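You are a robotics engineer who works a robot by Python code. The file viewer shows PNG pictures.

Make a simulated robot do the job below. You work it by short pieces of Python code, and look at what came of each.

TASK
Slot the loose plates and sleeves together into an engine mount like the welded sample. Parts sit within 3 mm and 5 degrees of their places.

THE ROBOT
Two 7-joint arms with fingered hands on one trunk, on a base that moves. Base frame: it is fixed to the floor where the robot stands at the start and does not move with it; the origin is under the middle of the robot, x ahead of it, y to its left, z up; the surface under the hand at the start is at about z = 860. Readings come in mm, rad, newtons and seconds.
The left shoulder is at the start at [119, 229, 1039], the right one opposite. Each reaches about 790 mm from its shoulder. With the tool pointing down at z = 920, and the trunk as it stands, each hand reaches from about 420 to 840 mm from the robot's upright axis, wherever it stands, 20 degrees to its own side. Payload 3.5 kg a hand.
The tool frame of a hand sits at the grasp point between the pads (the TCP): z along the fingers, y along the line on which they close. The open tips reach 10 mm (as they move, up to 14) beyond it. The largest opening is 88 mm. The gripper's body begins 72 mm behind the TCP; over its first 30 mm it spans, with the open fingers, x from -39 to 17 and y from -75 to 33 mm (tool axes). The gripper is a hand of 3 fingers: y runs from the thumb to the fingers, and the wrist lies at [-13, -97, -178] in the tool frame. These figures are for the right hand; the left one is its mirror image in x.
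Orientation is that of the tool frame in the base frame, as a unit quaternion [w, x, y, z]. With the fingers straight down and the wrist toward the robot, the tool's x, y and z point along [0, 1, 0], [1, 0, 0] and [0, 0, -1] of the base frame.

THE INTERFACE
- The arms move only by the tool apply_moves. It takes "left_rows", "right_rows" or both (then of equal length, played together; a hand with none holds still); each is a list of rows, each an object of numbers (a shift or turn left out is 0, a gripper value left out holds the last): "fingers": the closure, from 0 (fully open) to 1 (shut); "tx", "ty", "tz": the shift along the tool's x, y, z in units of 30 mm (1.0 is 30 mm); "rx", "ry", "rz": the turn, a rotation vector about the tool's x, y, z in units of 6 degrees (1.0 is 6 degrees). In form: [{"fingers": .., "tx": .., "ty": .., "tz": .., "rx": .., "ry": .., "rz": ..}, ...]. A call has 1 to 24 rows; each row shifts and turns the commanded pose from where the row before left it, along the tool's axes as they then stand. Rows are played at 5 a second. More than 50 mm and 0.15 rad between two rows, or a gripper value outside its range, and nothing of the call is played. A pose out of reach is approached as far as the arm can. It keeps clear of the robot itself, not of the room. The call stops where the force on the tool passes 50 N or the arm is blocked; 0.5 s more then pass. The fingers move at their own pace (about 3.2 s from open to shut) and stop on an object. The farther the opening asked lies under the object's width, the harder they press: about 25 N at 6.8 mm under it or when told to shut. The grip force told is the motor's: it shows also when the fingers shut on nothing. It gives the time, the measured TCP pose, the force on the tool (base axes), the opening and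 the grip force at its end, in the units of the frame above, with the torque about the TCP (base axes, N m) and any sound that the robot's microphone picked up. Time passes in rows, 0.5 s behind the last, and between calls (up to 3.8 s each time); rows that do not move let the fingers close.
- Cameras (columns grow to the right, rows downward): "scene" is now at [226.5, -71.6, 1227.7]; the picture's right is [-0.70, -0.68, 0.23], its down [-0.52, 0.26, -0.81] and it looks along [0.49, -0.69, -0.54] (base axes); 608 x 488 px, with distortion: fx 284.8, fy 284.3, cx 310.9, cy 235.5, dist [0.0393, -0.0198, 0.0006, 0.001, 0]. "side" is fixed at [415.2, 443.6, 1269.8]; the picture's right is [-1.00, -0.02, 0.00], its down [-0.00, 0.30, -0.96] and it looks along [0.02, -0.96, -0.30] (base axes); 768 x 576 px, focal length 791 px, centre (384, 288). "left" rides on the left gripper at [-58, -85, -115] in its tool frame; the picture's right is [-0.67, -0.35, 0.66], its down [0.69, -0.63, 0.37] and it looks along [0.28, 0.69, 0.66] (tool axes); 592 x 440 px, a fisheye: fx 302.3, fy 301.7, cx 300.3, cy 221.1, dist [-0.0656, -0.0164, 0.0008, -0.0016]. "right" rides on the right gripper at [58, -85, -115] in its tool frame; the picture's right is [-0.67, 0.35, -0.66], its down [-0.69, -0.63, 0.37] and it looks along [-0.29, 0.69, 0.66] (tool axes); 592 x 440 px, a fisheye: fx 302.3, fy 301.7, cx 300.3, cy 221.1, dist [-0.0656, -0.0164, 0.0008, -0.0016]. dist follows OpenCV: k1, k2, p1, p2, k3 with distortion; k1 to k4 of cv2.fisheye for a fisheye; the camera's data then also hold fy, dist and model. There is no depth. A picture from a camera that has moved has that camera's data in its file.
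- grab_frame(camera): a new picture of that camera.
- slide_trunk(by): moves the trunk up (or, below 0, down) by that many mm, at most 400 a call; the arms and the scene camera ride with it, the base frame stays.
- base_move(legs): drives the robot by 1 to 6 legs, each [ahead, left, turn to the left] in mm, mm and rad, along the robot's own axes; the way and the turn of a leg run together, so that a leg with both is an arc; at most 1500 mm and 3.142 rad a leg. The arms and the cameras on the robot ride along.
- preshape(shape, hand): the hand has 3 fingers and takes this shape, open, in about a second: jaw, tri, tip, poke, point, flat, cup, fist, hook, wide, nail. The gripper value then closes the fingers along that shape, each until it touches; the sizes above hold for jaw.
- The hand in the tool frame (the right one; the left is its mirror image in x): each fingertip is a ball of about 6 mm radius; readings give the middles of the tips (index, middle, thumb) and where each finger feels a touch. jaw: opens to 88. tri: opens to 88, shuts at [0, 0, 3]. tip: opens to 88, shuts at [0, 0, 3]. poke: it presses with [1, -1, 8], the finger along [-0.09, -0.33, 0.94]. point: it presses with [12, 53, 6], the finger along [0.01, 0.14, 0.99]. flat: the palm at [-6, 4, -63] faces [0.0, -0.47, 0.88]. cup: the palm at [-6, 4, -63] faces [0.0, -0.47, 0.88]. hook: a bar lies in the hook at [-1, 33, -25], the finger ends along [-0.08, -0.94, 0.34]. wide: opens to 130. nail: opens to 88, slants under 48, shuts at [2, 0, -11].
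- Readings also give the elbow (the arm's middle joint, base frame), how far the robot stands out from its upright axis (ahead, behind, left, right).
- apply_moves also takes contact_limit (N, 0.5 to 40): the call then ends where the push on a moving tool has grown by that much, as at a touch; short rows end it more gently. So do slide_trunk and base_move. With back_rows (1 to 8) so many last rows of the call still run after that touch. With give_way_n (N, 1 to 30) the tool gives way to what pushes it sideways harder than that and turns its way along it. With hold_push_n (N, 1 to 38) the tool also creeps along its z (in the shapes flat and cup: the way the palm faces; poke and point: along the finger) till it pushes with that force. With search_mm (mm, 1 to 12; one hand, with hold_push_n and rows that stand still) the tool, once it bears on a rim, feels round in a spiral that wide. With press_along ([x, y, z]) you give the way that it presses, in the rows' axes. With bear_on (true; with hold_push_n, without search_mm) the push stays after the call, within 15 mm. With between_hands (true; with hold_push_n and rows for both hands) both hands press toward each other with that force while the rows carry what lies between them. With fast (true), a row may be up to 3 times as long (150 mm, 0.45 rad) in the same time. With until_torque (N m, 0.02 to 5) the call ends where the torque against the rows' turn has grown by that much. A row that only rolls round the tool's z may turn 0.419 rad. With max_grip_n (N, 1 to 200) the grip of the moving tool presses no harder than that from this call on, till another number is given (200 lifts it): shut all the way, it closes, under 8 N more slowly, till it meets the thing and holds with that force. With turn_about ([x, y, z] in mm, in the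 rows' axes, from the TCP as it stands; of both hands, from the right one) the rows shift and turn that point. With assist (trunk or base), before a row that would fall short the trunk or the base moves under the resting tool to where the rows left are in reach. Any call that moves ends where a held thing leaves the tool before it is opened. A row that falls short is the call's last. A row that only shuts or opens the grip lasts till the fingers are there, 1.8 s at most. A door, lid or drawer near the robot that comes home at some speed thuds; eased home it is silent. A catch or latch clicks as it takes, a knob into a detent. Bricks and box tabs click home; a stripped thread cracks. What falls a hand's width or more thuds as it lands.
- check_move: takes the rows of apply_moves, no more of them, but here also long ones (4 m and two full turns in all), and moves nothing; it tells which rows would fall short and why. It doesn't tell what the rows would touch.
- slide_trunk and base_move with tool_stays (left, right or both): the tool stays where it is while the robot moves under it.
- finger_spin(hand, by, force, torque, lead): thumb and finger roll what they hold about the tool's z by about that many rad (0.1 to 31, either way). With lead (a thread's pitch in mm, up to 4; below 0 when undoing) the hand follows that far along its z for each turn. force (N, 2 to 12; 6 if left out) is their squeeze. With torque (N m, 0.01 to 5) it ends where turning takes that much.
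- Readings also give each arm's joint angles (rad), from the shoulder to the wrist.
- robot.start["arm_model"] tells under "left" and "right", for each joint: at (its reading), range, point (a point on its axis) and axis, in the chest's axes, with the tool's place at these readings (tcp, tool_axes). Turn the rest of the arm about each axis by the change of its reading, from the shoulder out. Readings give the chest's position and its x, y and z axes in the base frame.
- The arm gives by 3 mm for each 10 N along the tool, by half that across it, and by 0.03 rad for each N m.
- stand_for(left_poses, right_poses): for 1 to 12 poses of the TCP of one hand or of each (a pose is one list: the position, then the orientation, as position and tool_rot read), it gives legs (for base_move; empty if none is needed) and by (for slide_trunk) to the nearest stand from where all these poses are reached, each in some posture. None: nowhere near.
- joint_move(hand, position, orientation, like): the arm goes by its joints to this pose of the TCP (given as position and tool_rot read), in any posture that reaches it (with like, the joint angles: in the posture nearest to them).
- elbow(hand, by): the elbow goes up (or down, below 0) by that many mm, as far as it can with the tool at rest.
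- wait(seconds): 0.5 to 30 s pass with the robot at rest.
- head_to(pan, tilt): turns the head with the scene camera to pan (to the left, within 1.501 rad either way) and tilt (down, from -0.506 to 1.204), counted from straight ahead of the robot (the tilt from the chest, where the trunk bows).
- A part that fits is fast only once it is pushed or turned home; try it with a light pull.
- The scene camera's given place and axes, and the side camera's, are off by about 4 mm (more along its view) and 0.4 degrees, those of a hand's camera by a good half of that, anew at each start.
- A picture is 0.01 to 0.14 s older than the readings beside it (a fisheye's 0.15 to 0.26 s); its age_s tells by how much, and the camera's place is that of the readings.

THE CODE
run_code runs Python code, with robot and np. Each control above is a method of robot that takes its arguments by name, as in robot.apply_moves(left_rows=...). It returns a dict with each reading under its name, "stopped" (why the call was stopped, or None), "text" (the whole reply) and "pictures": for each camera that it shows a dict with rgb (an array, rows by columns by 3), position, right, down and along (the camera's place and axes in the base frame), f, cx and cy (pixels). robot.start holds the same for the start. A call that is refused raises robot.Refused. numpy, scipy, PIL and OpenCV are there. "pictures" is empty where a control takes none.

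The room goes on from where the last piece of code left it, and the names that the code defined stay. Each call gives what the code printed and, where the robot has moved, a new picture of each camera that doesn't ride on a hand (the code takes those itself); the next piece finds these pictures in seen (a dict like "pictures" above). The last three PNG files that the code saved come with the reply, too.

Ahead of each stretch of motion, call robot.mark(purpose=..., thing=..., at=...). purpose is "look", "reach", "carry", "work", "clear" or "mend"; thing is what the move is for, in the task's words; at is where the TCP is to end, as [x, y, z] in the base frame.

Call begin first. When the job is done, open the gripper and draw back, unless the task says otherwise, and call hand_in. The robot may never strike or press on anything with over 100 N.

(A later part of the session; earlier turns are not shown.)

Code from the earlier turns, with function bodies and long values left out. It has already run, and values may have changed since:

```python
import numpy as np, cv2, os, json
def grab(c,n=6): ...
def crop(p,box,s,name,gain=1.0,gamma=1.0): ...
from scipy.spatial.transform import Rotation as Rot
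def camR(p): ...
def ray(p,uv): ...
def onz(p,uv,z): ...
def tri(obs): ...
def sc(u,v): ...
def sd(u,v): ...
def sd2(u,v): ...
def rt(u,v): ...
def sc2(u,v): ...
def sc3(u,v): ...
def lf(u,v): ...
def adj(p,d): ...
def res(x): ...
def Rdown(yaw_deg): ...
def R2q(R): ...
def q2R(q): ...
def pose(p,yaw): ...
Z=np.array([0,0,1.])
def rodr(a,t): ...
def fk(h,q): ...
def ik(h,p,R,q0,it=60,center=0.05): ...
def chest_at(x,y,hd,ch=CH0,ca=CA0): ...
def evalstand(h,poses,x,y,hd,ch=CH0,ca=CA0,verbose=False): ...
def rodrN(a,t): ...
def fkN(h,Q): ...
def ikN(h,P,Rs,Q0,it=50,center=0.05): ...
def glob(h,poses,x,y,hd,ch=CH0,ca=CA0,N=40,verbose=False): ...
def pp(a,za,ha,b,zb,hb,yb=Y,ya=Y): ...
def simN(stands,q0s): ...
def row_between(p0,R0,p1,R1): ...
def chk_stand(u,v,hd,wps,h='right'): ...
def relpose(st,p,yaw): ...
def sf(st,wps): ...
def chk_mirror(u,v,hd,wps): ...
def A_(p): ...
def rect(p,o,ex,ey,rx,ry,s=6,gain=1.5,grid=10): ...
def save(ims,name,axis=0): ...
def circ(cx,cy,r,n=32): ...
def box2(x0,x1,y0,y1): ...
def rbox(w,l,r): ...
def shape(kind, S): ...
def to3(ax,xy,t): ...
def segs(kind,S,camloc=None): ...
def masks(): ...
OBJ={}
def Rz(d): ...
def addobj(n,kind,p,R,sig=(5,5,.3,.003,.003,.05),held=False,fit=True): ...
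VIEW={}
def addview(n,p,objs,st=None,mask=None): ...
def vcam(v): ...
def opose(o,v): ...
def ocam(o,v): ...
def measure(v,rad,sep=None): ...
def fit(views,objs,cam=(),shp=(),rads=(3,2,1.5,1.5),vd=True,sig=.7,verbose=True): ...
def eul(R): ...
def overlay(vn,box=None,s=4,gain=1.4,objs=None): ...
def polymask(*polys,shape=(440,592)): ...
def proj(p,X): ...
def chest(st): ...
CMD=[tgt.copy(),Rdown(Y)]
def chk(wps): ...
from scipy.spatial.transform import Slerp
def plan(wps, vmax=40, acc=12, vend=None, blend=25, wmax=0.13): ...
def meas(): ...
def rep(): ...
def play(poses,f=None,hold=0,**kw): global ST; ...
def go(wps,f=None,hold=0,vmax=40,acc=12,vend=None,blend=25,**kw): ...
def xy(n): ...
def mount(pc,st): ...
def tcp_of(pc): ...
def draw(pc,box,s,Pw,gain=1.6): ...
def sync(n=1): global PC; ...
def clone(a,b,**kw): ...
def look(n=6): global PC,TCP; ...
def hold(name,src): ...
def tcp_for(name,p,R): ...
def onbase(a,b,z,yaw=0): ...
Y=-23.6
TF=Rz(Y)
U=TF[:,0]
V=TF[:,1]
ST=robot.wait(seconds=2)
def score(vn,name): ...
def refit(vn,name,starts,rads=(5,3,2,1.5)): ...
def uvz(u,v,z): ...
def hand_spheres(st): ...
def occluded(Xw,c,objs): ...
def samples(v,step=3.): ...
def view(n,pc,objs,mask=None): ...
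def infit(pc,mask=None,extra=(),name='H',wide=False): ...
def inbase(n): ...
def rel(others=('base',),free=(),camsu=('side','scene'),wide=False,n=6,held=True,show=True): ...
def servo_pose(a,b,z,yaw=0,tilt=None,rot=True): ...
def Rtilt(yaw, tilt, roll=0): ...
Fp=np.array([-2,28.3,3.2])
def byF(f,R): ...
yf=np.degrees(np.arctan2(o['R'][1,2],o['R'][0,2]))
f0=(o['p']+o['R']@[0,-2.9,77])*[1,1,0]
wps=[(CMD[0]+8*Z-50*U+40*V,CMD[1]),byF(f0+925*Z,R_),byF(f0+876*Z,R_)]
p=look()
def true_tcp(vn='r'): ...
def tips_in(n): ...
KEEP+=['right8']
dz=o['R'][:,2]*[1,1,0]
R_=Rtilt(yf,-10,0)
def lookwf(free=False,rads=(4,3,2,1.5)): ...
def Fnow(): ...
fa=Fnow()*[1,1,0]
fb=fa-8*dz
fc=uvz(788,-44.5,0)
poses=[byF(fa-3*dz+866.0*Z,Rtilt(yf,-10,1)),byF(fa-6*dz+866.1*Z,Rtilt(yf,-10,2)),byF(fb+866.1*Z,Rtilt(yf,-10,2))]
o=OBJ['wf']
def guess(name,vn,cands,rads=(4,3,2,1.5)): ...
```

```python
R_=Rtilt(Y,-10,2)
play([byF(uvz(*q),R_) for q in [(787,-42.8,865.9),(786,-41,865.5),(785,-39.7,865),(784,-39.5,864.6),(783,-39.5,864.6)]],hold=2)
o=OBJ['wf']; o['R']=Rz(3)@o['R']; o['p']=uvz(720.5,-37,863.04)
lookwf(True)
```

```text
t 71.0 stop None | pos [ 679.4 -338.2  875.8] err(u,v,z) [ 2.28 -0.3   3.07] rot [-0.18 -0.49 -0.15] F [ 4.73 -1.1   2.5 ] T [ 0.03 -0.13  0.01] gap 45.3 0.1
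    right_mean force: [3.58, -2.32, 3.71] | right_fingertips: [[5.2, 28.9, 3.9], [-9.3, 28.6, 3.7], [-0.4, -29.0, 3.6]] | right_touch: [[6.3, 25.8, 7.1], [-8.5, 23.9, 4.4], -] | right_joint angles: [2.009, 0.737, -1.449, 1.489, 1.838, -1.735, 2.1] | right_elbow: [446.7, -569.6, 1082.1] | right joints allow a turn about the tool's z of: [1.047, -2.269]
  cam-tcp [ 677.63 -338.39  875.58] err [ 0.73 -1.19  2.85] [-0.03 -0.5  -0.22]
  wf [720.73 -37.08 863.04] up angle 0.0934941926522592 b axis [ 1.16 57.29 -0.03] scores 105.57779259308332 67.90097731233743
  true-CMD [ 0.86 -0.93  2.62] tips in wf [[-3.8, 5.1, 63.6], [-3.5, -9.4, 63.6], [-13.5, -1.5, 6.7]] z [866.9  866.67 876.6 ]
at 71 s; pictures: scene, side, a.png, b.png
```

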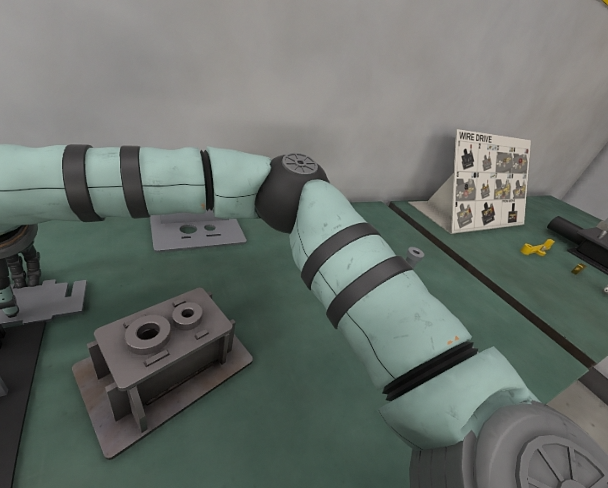

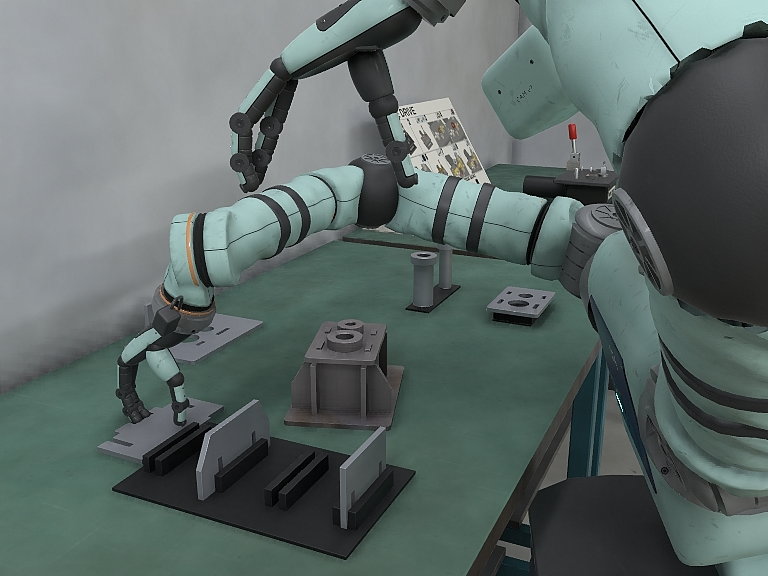

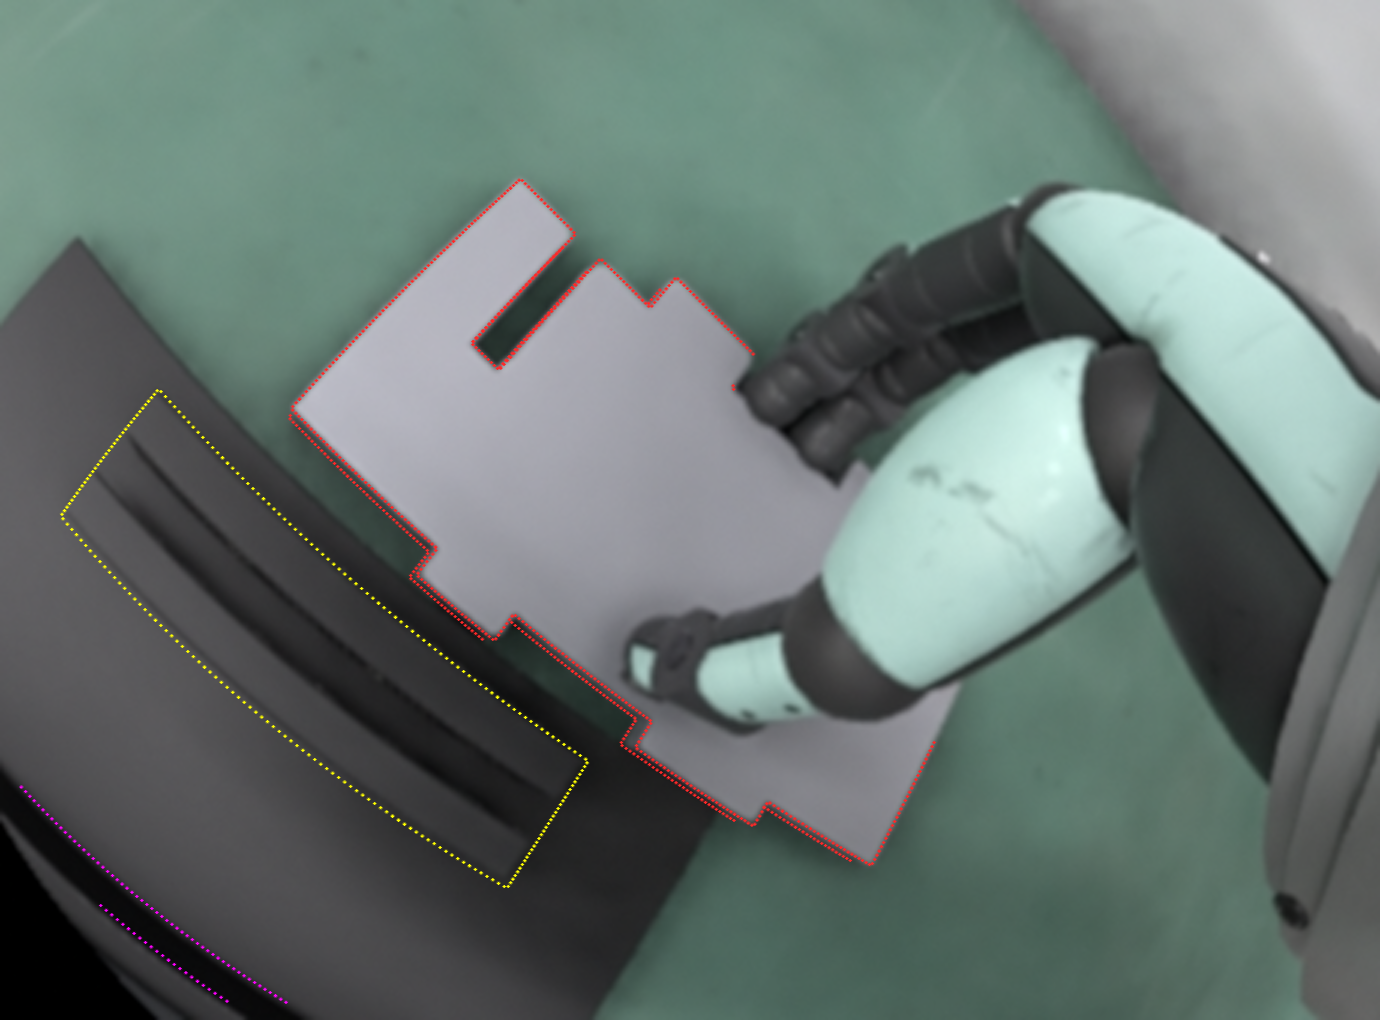

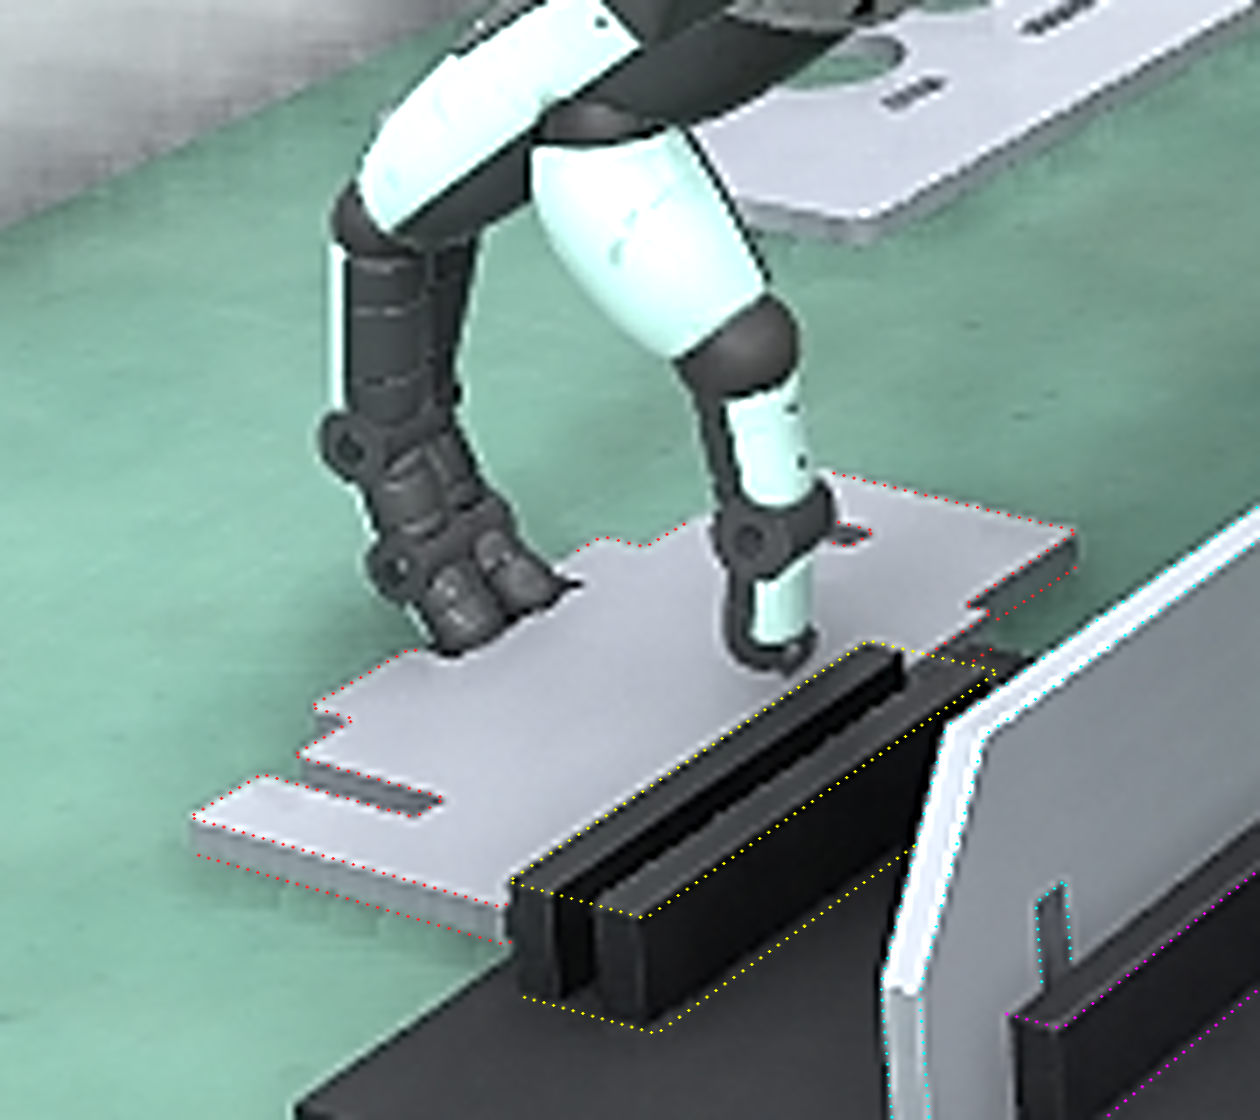

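```python
play([byF(uvz(*q),R_) for q in [(781.5,-39.3,864.4),(780,-39.2,864.4),(779,-39.2,864.6),(778.6,-39.3,866),(778.6,-39.5,868),(778.6,-39.6,870.5),(778.6,-39.7,873)]],hold=2)
o=OBJ['wf']; o['sig']=np.array([5,5,3,.1,.1,.1])
def door(th):
    t=np.radians(th); uA=714.6+(3*np.tan(t) if th<60 else 6*np.sin(t)); al=np.cos(t)*U+np.sin(t)*Z; up=-np.sin(t)*U+np.cos(t)*Z
    return uvz(uA,-37,860),al,up
def doorpose(th):
    A,al,up=door(th); return A+5.55*al+3*up,np.c_[-up,V,al]
def findwf(ths):
    look(1); view('side',grab('side'),['wf','r1','gus']); guess('wf','side',[doorpose(t) for t in ths]); lookwf(True,(2,1.5,1.5))
findwf([0,3,6])
```

```text
t 73.3 stop None | pos [ 675.8 -337.8  878.7] err(u,v,z) [ 3.22 -1.18 -2.43] rot [ 0.04 -0.37 -0.16] F [ 9.46 -0.67 -1.7 ] T [ 0.04 -0.12  0.03] gap 44.7 0.2
    right_mean force: [8.13, -3.37, -1.3] | right_fingertips: [[5.8, 26.6, 3.0], [-9.0, 28.9, 3.4], [-0.4, -29.0, 3.6]] | right_touch: [[8.2, 29.2, 10.1], [-13.7, 28.7, 10.4], -] | right_joint angles: [2.023, 0.745, -1.45, 1.508, 1.855, -1.745, 2.117] | right_elbow: [448.7, -568.4, 1092.6] | right joints allow a turn about the tool's z of: [1.047, -2.443]
  cam-tcp [ 673.88 -336.07  879.04] err [ 0.77 -0.36 -2.09] [ 0.02 -0.41 -0.29]
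  cam-tcp [ 673.88 -336.07  879.04] err [ 0.77 -0.36 -2.09] [ 0.02 -0.41 -0.29]
  wf [720.26 -37.32 862.94] up angle 0.18315135883656639 b axis [ 0.13 57.3  -0.04] scores 67.73983601966924 64.47637831723691
  true-CMD [ 1.16 -0.64 -1.53] tips in wf [[-9.3, 4.8, 58.0], [-8.0, -10.0, 60.1], [-17.9, -1.3, 3.1]] z [872.41 871.15 880.85]
at 73 s; pictures: scene, side, a.png, b.png
```

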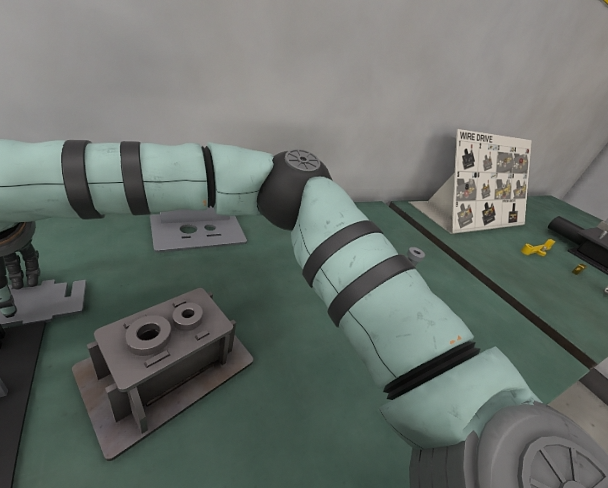

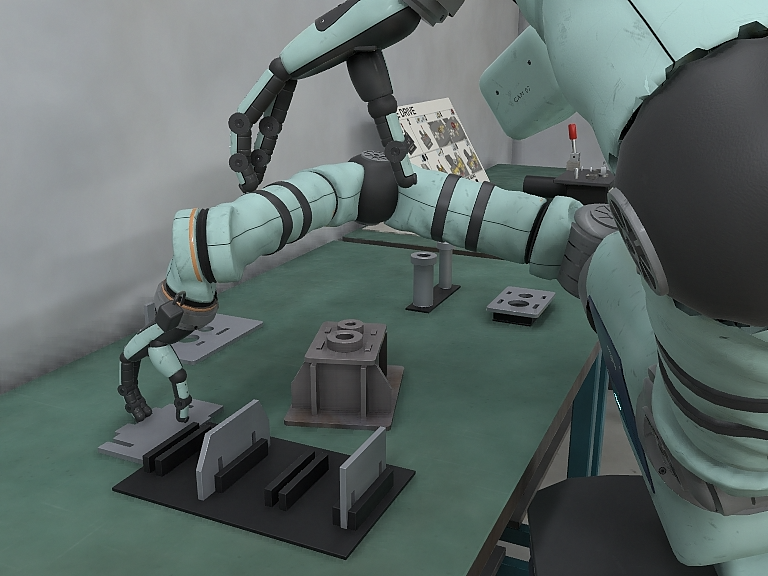

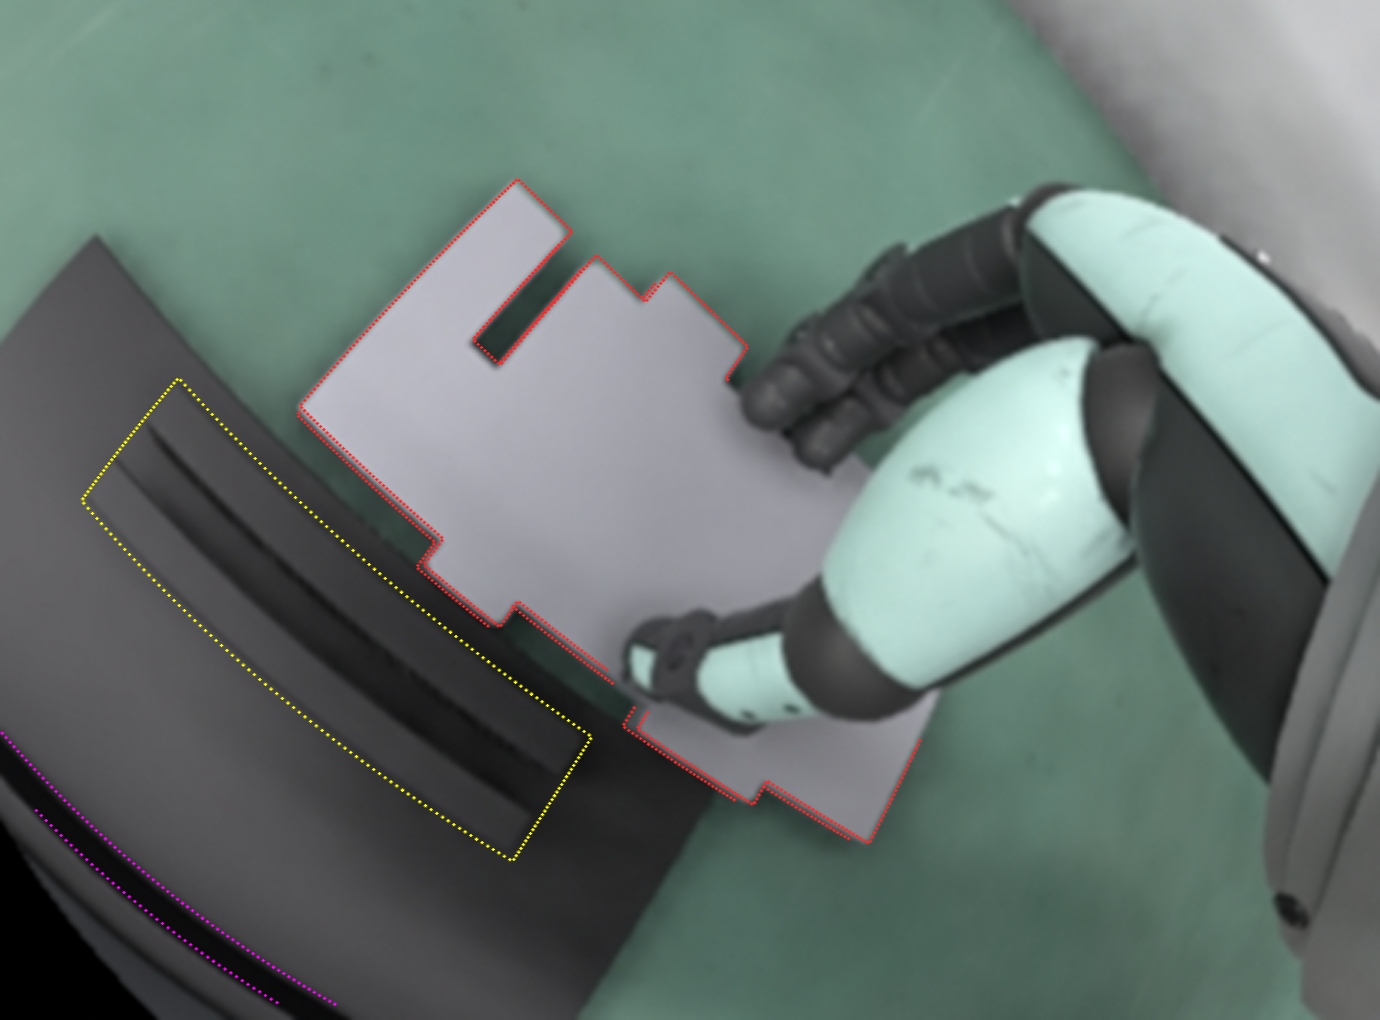

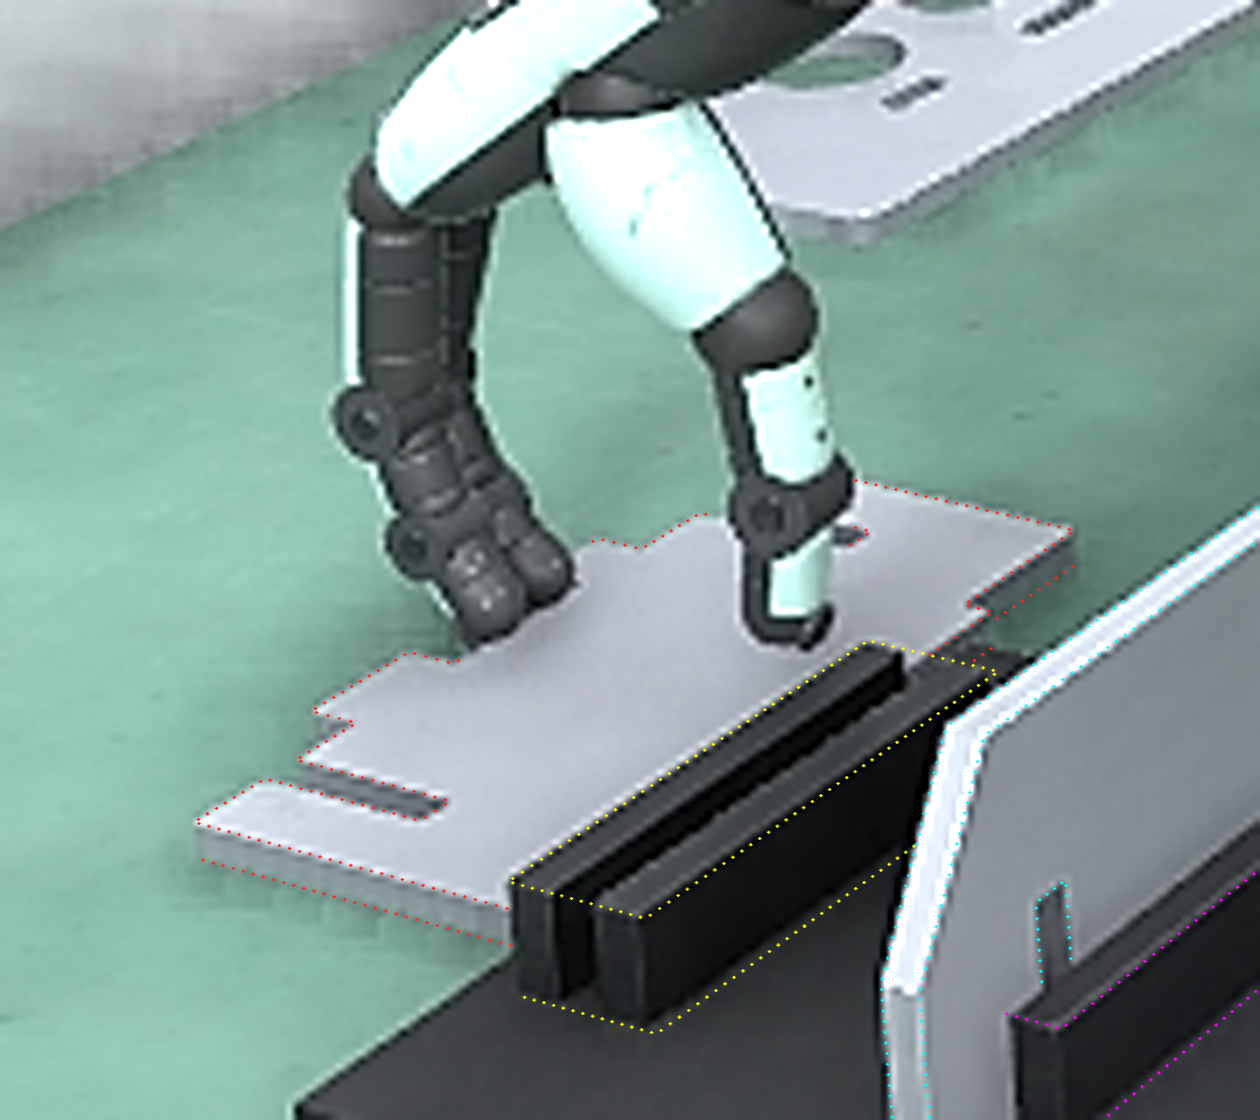

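```python
play([byF(uvz(*q),R_) for q in [(777.6,-40.2,872.3),(776.5,-40.5,872.3),(775.8,-40.6,873),(775.5,-40.6,874.5),(775.5,-40.6,876.5),(775.4,-40.6,878.5)]],hold=2)
findwf([0,3,6])
```

```text
t 75.4 stop None | pos [ 672.9 -336.7  886.7] err(u,v,z) [ 3.32 -0.43  0.07] rot [-0.   -0.47  0.09] F [11.97  2.07 -0.8 ] T [ 0.05 -0.19  0.22] gap 45.8 0.1
    right_mean force: [11.3, -2.09, -0.9] | right_fingertips: [[4.8, 27.7, 2.4], [-8.7, 31.3, 3.2], [-0.4, -29.0, 3.6]] | right_touch: [[8.3, 29.4, 9.9], [-12.2, 29.9, 10.7], -] | right_joint angles: [2.035, 0.754, -1.447, 1.52, 1.869, -1.756, 2.119] | right_elbow: [443.9, -570.0, 1093.5] | right joints allow a turn about the tool's z of: [1.047, -2.443]
  cam-tcp [ 673.82 -335.9   886.3 ] err [ 3.85  0.67 -0.33] [ 0.01 -0.46  0.04]
  cam-tcp [ 673.82 -335.9   886.3 ] err [ 3.85  0.67 -0.33] [ 0.01 -0.46  0.04]
  wf [721.08 -38.29 862.96] up angle 5.85930673971606 b axis [ 0.26 57.3  -0.32] scores 22.89808084168045 70.61191166453095
  true-CMD [ 3.89  0.83 -0.29] tips in wf [[-10.6, 5.5, 59.2], [-8.4, -8.0, 62.4], [-24.3, -0.0, 4.2]] z [879.56 877.71 887.58]
at 75 s; pictures: scene, side, a.png, b.png
```

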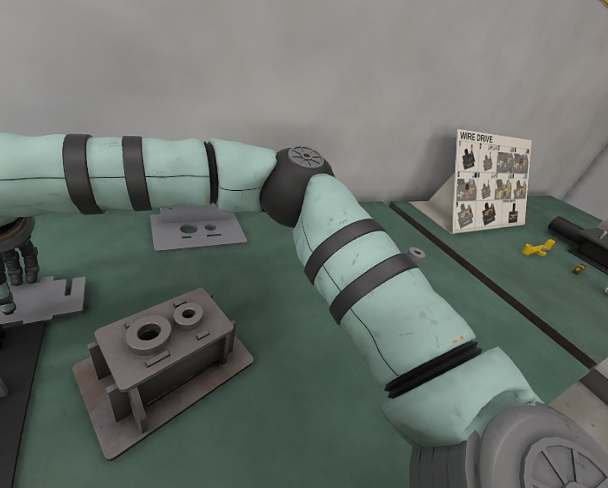

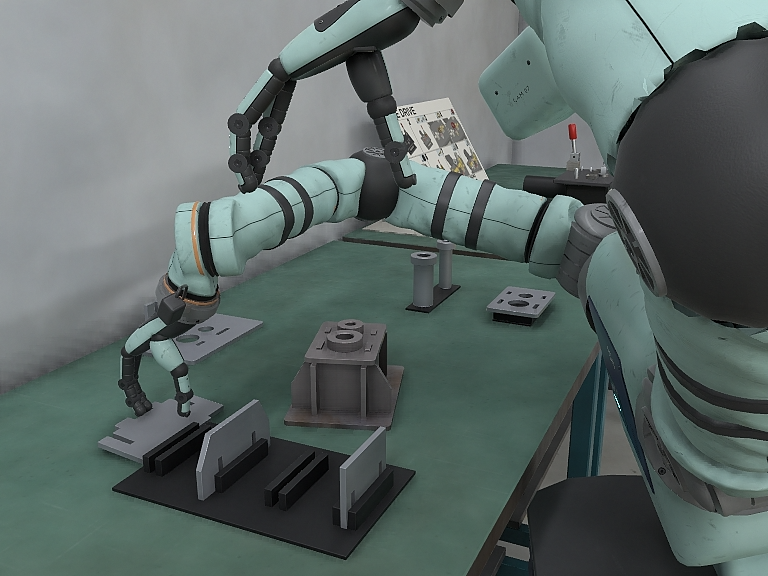

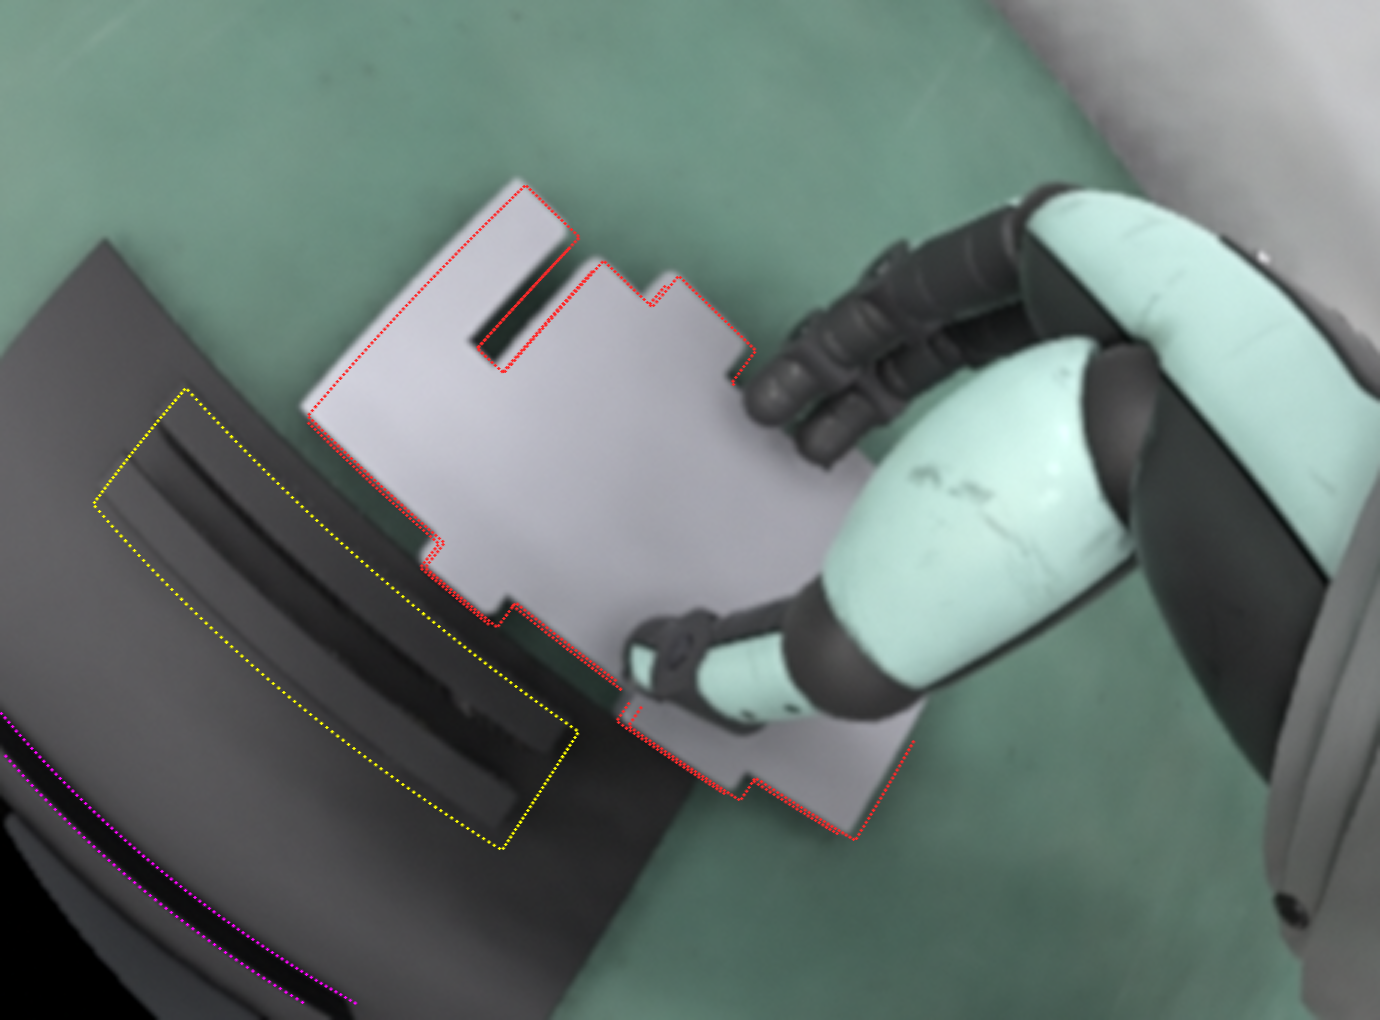

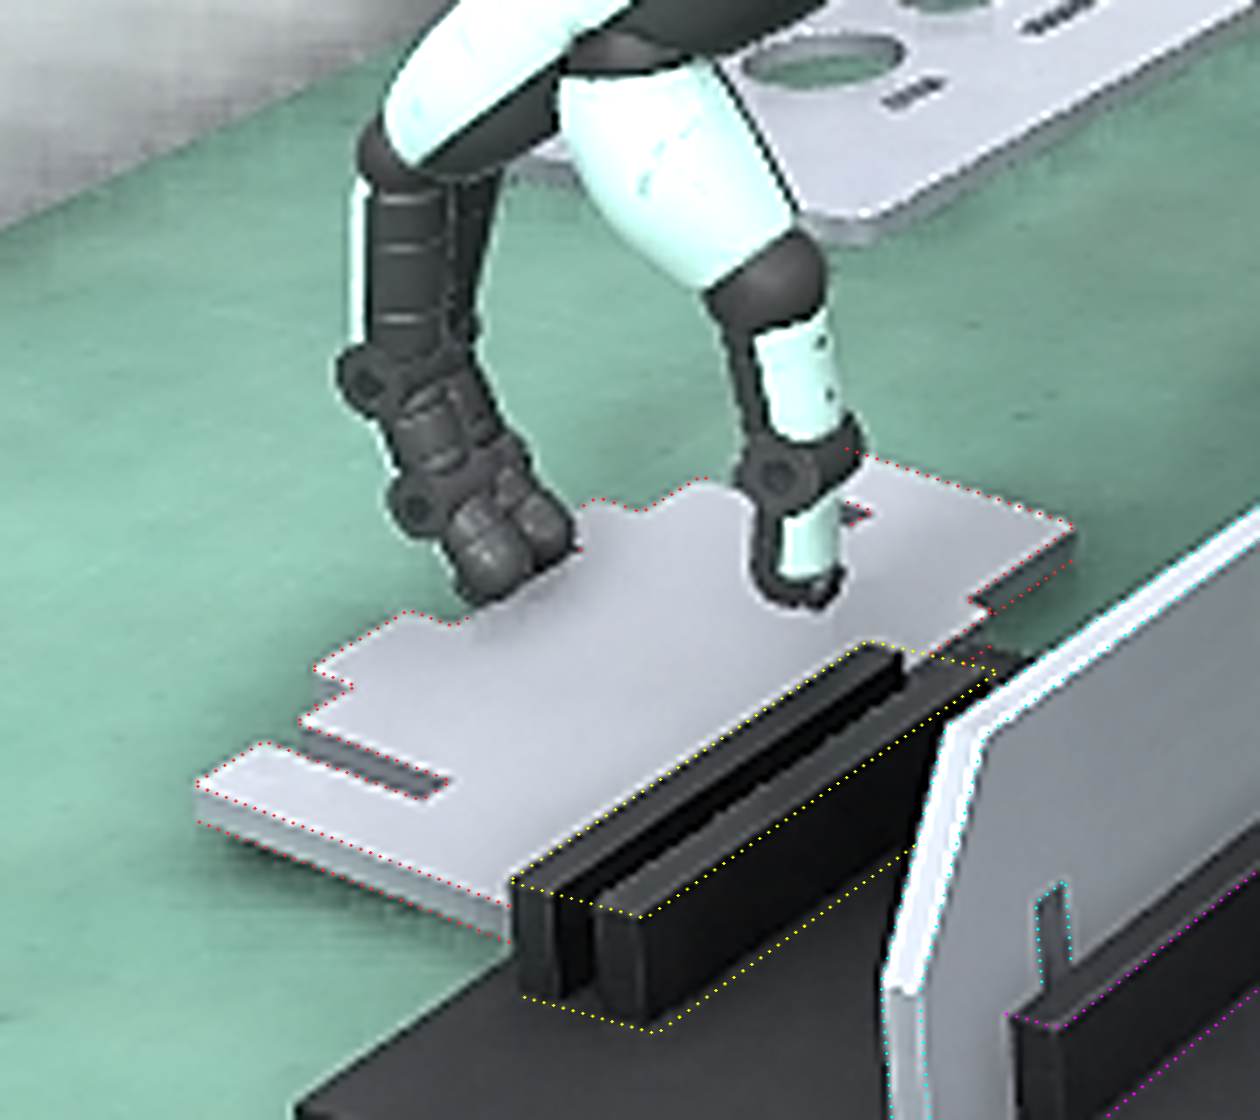

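```python
def findwf(ths):
    look(1); view('side',grab('side'),['wf','r1','gus']); guess('wf','side',[doorpose(t) for t in ths]); lookwf(True,(5,4,3,2,1.5,1.5))
findwf([6])
LC=[np.array([460.4,-68.5,1185.8]),Rdown(-0.1)]
def chkL(wps):
    p,R=LC; rows=[]
    for q,R1 in wps: rows.append(row_between(p,R,q,R1)); p,R=q,R1
    return robot.check_move(left_rows=rows)['text'].split('\n')[0]
c,A=chest(ST)
for yaw,roll in [(Y,-60),(Y-8,-60),(Y,-50),(Y,-70)]:
    RL=Rtilt(yaw,0,roll); 
    wl_=[(uvz(700,130,985),RL),(uvz(716,52,914),RL),(uvz(716,23,898.5),RL)]
    print(yaw,roll,chkL(wl_))
    q=np.array(ST['left_joint angles'])
    for s in np.linspace(0,1,8):
        R_s=Slerp([0,1],Rot.from_matrix([LC[1],RL]))(s).as_matrix(); q,e,mg,el=ik('left',A.T@(LC[0]+(wl_[2][0]-LC[0])*s-c),A.T@R_s,q,it=15,center=.01)
    print(q,e,mg,(A@el+c)@TF)
```

```text
cam-tcp [ 673.82 -335.9   886.3 ] err [ 3.85  0.67 -0.33] [ 0.01 -0.46  0.04]
  cam-tcp [ 673.82 -335.9   886.3 ] err [ 3.85  0.67 -0.33] [ 0.01 -0.46  0.04]
  wf [720.35 -37.42 863.5 ] up angle 5.863002989614289 b axis [ 0.26 57.3  -0.25] scores 119.0227868024038 70.35755714902415
  true-CMD [ 3.29 -0.44  0.25] tips in wf [[-10.6, 3.3, 59.4], [-8.3, -10.1, 62.5], [-24.3, -2.1, 4.4]] z [880.05 878.23 888.15]
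-23.6 -60 every row is in reach
[ 1.35  0.97 -0.88  1.63 -1.46  0.71 -2.64] 1.5012280925247817e-10 0.35871018576819136 [361.28 306.86 948.26]
-31.6 -60 left hand would fall short: row 1, 2 (row 1: joint 7 at its end (1 is at the shoulder); short by 22.0 mm and 0.087 rad; another posture of the arm reaches the last pose; with assist the robot looks for a place from which the rows are in reach)
[ 1.35  0.89 -0.8   1.49 -1.37  0.92 -2.96] 4.123118368252456e-11 0.046910045011838264 [375.17 292.83 936.25]
-23.6 -50 every row is in reach
[ 1.48  1.01 -1.    1.66 -1.62  0.76 -2.54] 7.225415935813445e-11 0.4662257313528655 [369.42 307.71 981.03]
-23.6 -70 every row is in reach
[ 1.21  0.89 -0.73  1.59 -1.36  0.72 -2.75] 1.6735490050420704e-10 0.2470161344842574 [353.99 297.8  908.01]
at 75 s; pictures: scene, side, a.png, b.png
```

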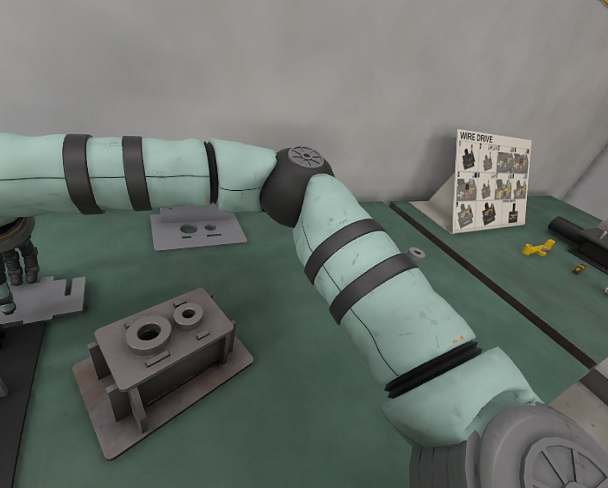

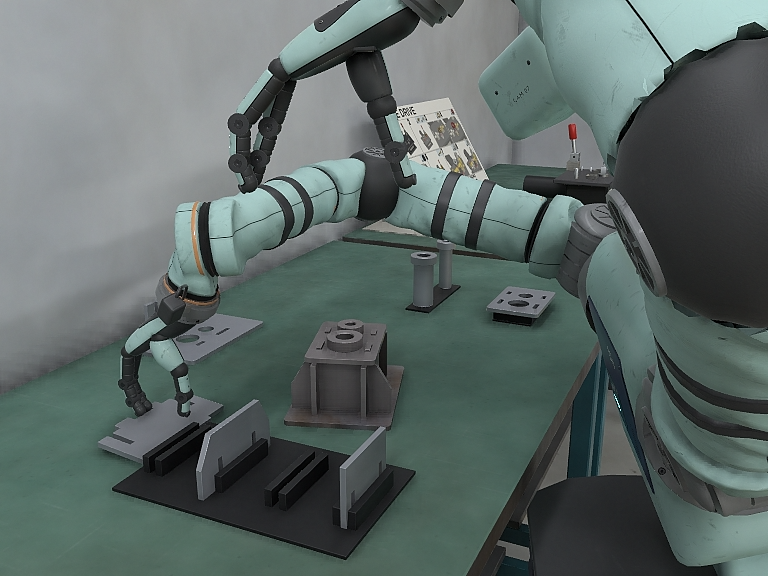

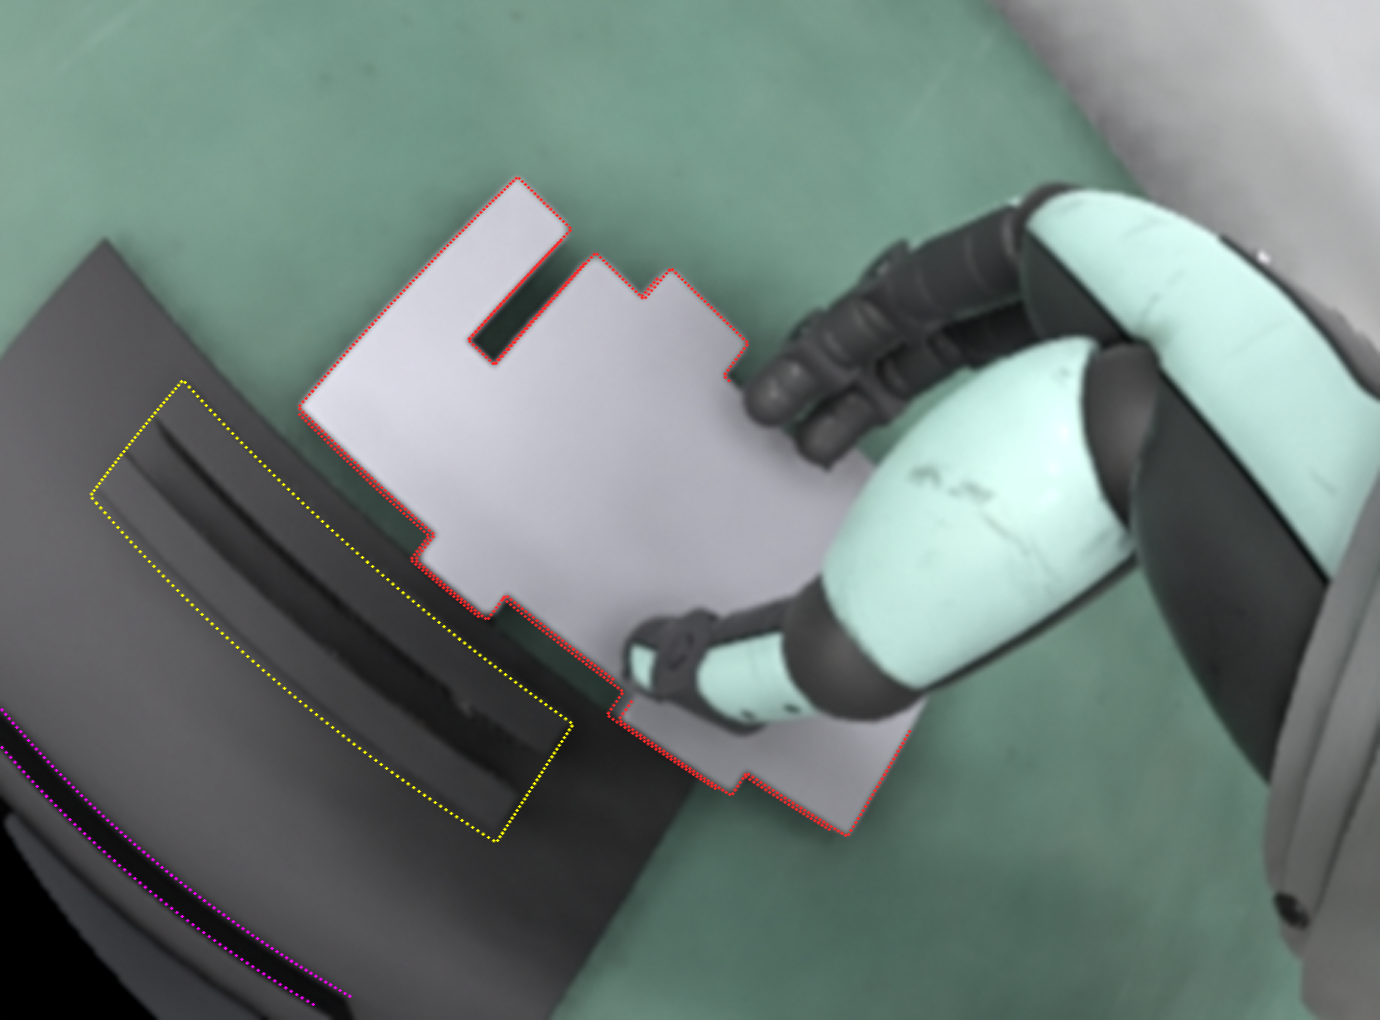

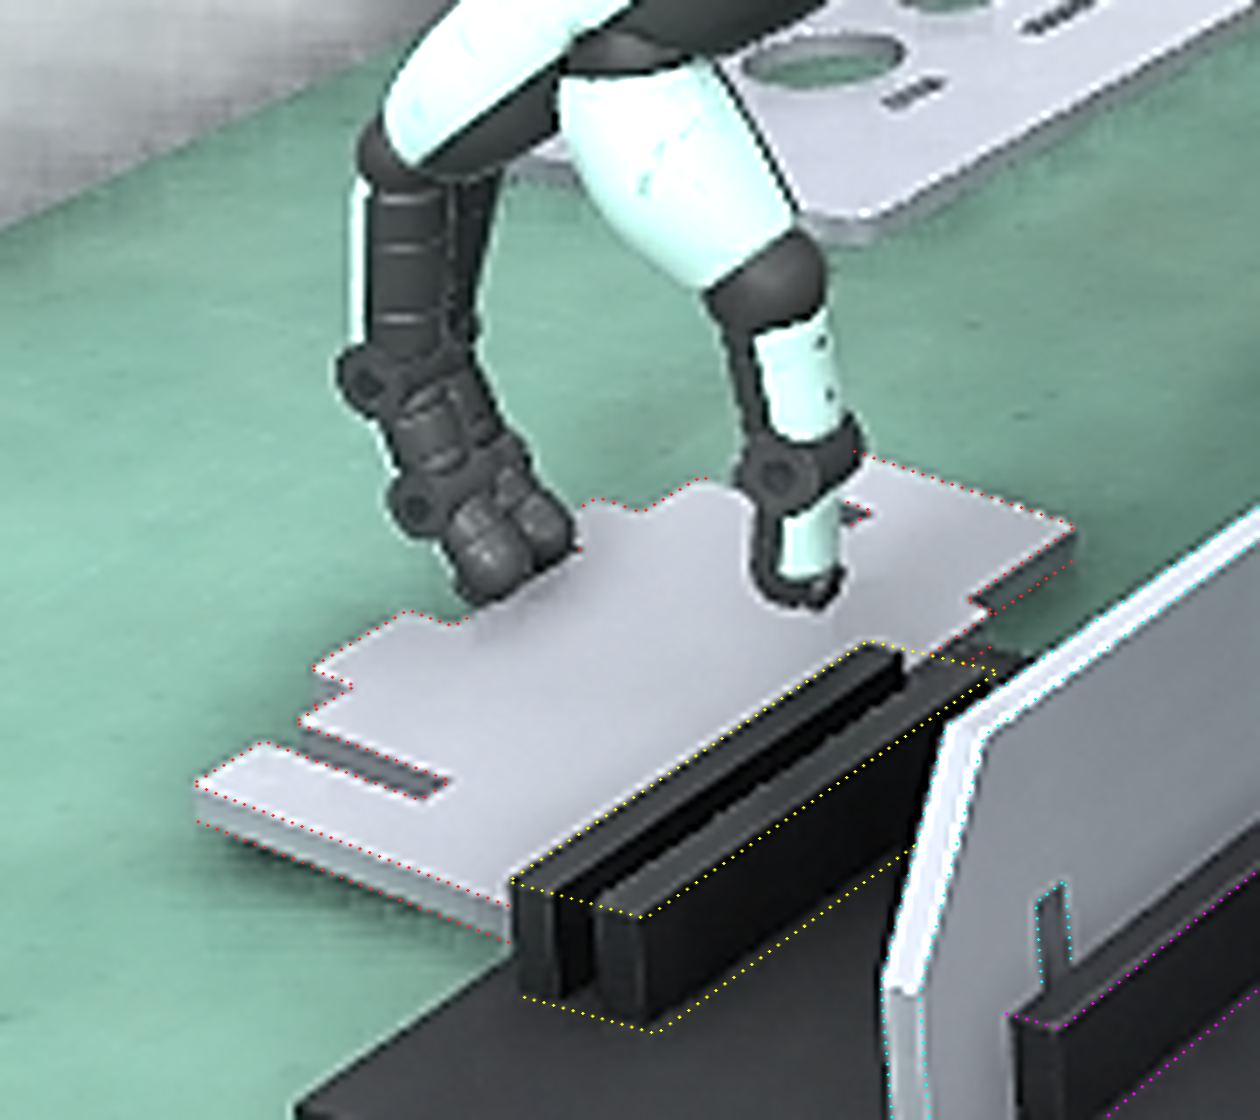

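```python
print(onz(vcam(VIEW['left0']),[(292,352),(262,355),(238,357),(275,255),(205,320),(345,340)],870)@TF)
RL=Rtilt(Y,0,-56)
def repL():
    p=np.array(ST['left_position']); print('  L pos',p@TF,'err',(p-LC[0])@TF,'F',np.array(ST.get('left_mean force',ST['left_wrist_force']))@TF,'gap',ST['left_finger_gap'],ST['left_grip_force'],'q',ST['left_joint angles'],'elbow',np.array(ST['left_elbow'])@TF,ST.get('left_touch'),'chest',ST['chest position'])
def planL(wps,**kw):
    c0=list(CMD); CMD[:]=LC
    try: return plan(wps,**kw)
    finally: CMD[:]=c0
def mkrows(C,poses,f):
    rows=[];p,R=C
    for q,Rq in poses: rows.append(row_between(p,R,q,Rq)); p,R=q,Rq
    if f is not None:
        for i,x in (f.items() if isinstance(f,dict) else [(0,f)]): rows[i]['fingers']=float(x)
    return rows
def playL(poses,f=None,hold=0,**kw):
    global ST
    poses=list(poses); poses+=[poses[-1] if poses else tuple(LC)]*hold; rows=mkrows(LC,poses,f)
    for i in range(0,len(rows),24):
        ST=robot.apply_moves(left_rows=rows[i:i+24],**kw); LC[:]=[np.array(x) for x in poses[min(i+23,len(rows)-1)]]
        if ST['stopped']: break
    rep(); repL()
robot.mark(purpose='mend',thing='fallen side plate (left hand steadies its end)',at=uvz(716,23,898.5).tolist())
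playL(planL([(uvz(700,120,985),RL)],vmax=26,acc=4,vend=4,wmax=.09),f=0.6,hold=2)
```

```text
[[459.75 426.32 870.  ]
 [460.61 511.15 870.  ]
 [460.59 593.63 870.  ]
 [679.59 464.3  870.  ]
 [572.08 743.81 870.  ]
 [465.84 306.5  870.  ]]
t 80.3 stop None | pos [ 674.8 -338.   888.4] err(u,v,z) [ 5.58 -0.86  1.77] rot [-0.21 -0.6   0.27] F [19.16  5.1   0.9 ] T [ 0.07 -0.26  0.35] gap 44.5 0.0
    right_mean force: [16.6, -6.43, 0.8] | right_fingertips: [[4.8, 27.7, 2.4], [-10.4, 28.4, 3.1], [-0.4, -29.0, 3.6]] | right_touch: [-, [-12.6, 27.6, 8.5], -] | right_joint angles: [2.037, 0.754, -1.447, 1.515, 1.871, -1.759, 2.114] | right_elbow: [443.0, -570.7, 1092.6] | left joints allow a turn about the tool's z of: [0.0, -2.094]
  L pos [700.59 121.66 985.6 ] err [0.59 1.66 0.6 ] F [-0.1  -0.17 -0.01] gap 35.3 0.1 q [1.646, 1.286, -1.108, 1.555, -1.009, 0.859, -2.974] elbow [ 317.16  335.87 1050.2 ] None chest [126.6, -249.5, 1015.7]
at 80 s; pictures: scene, side
```

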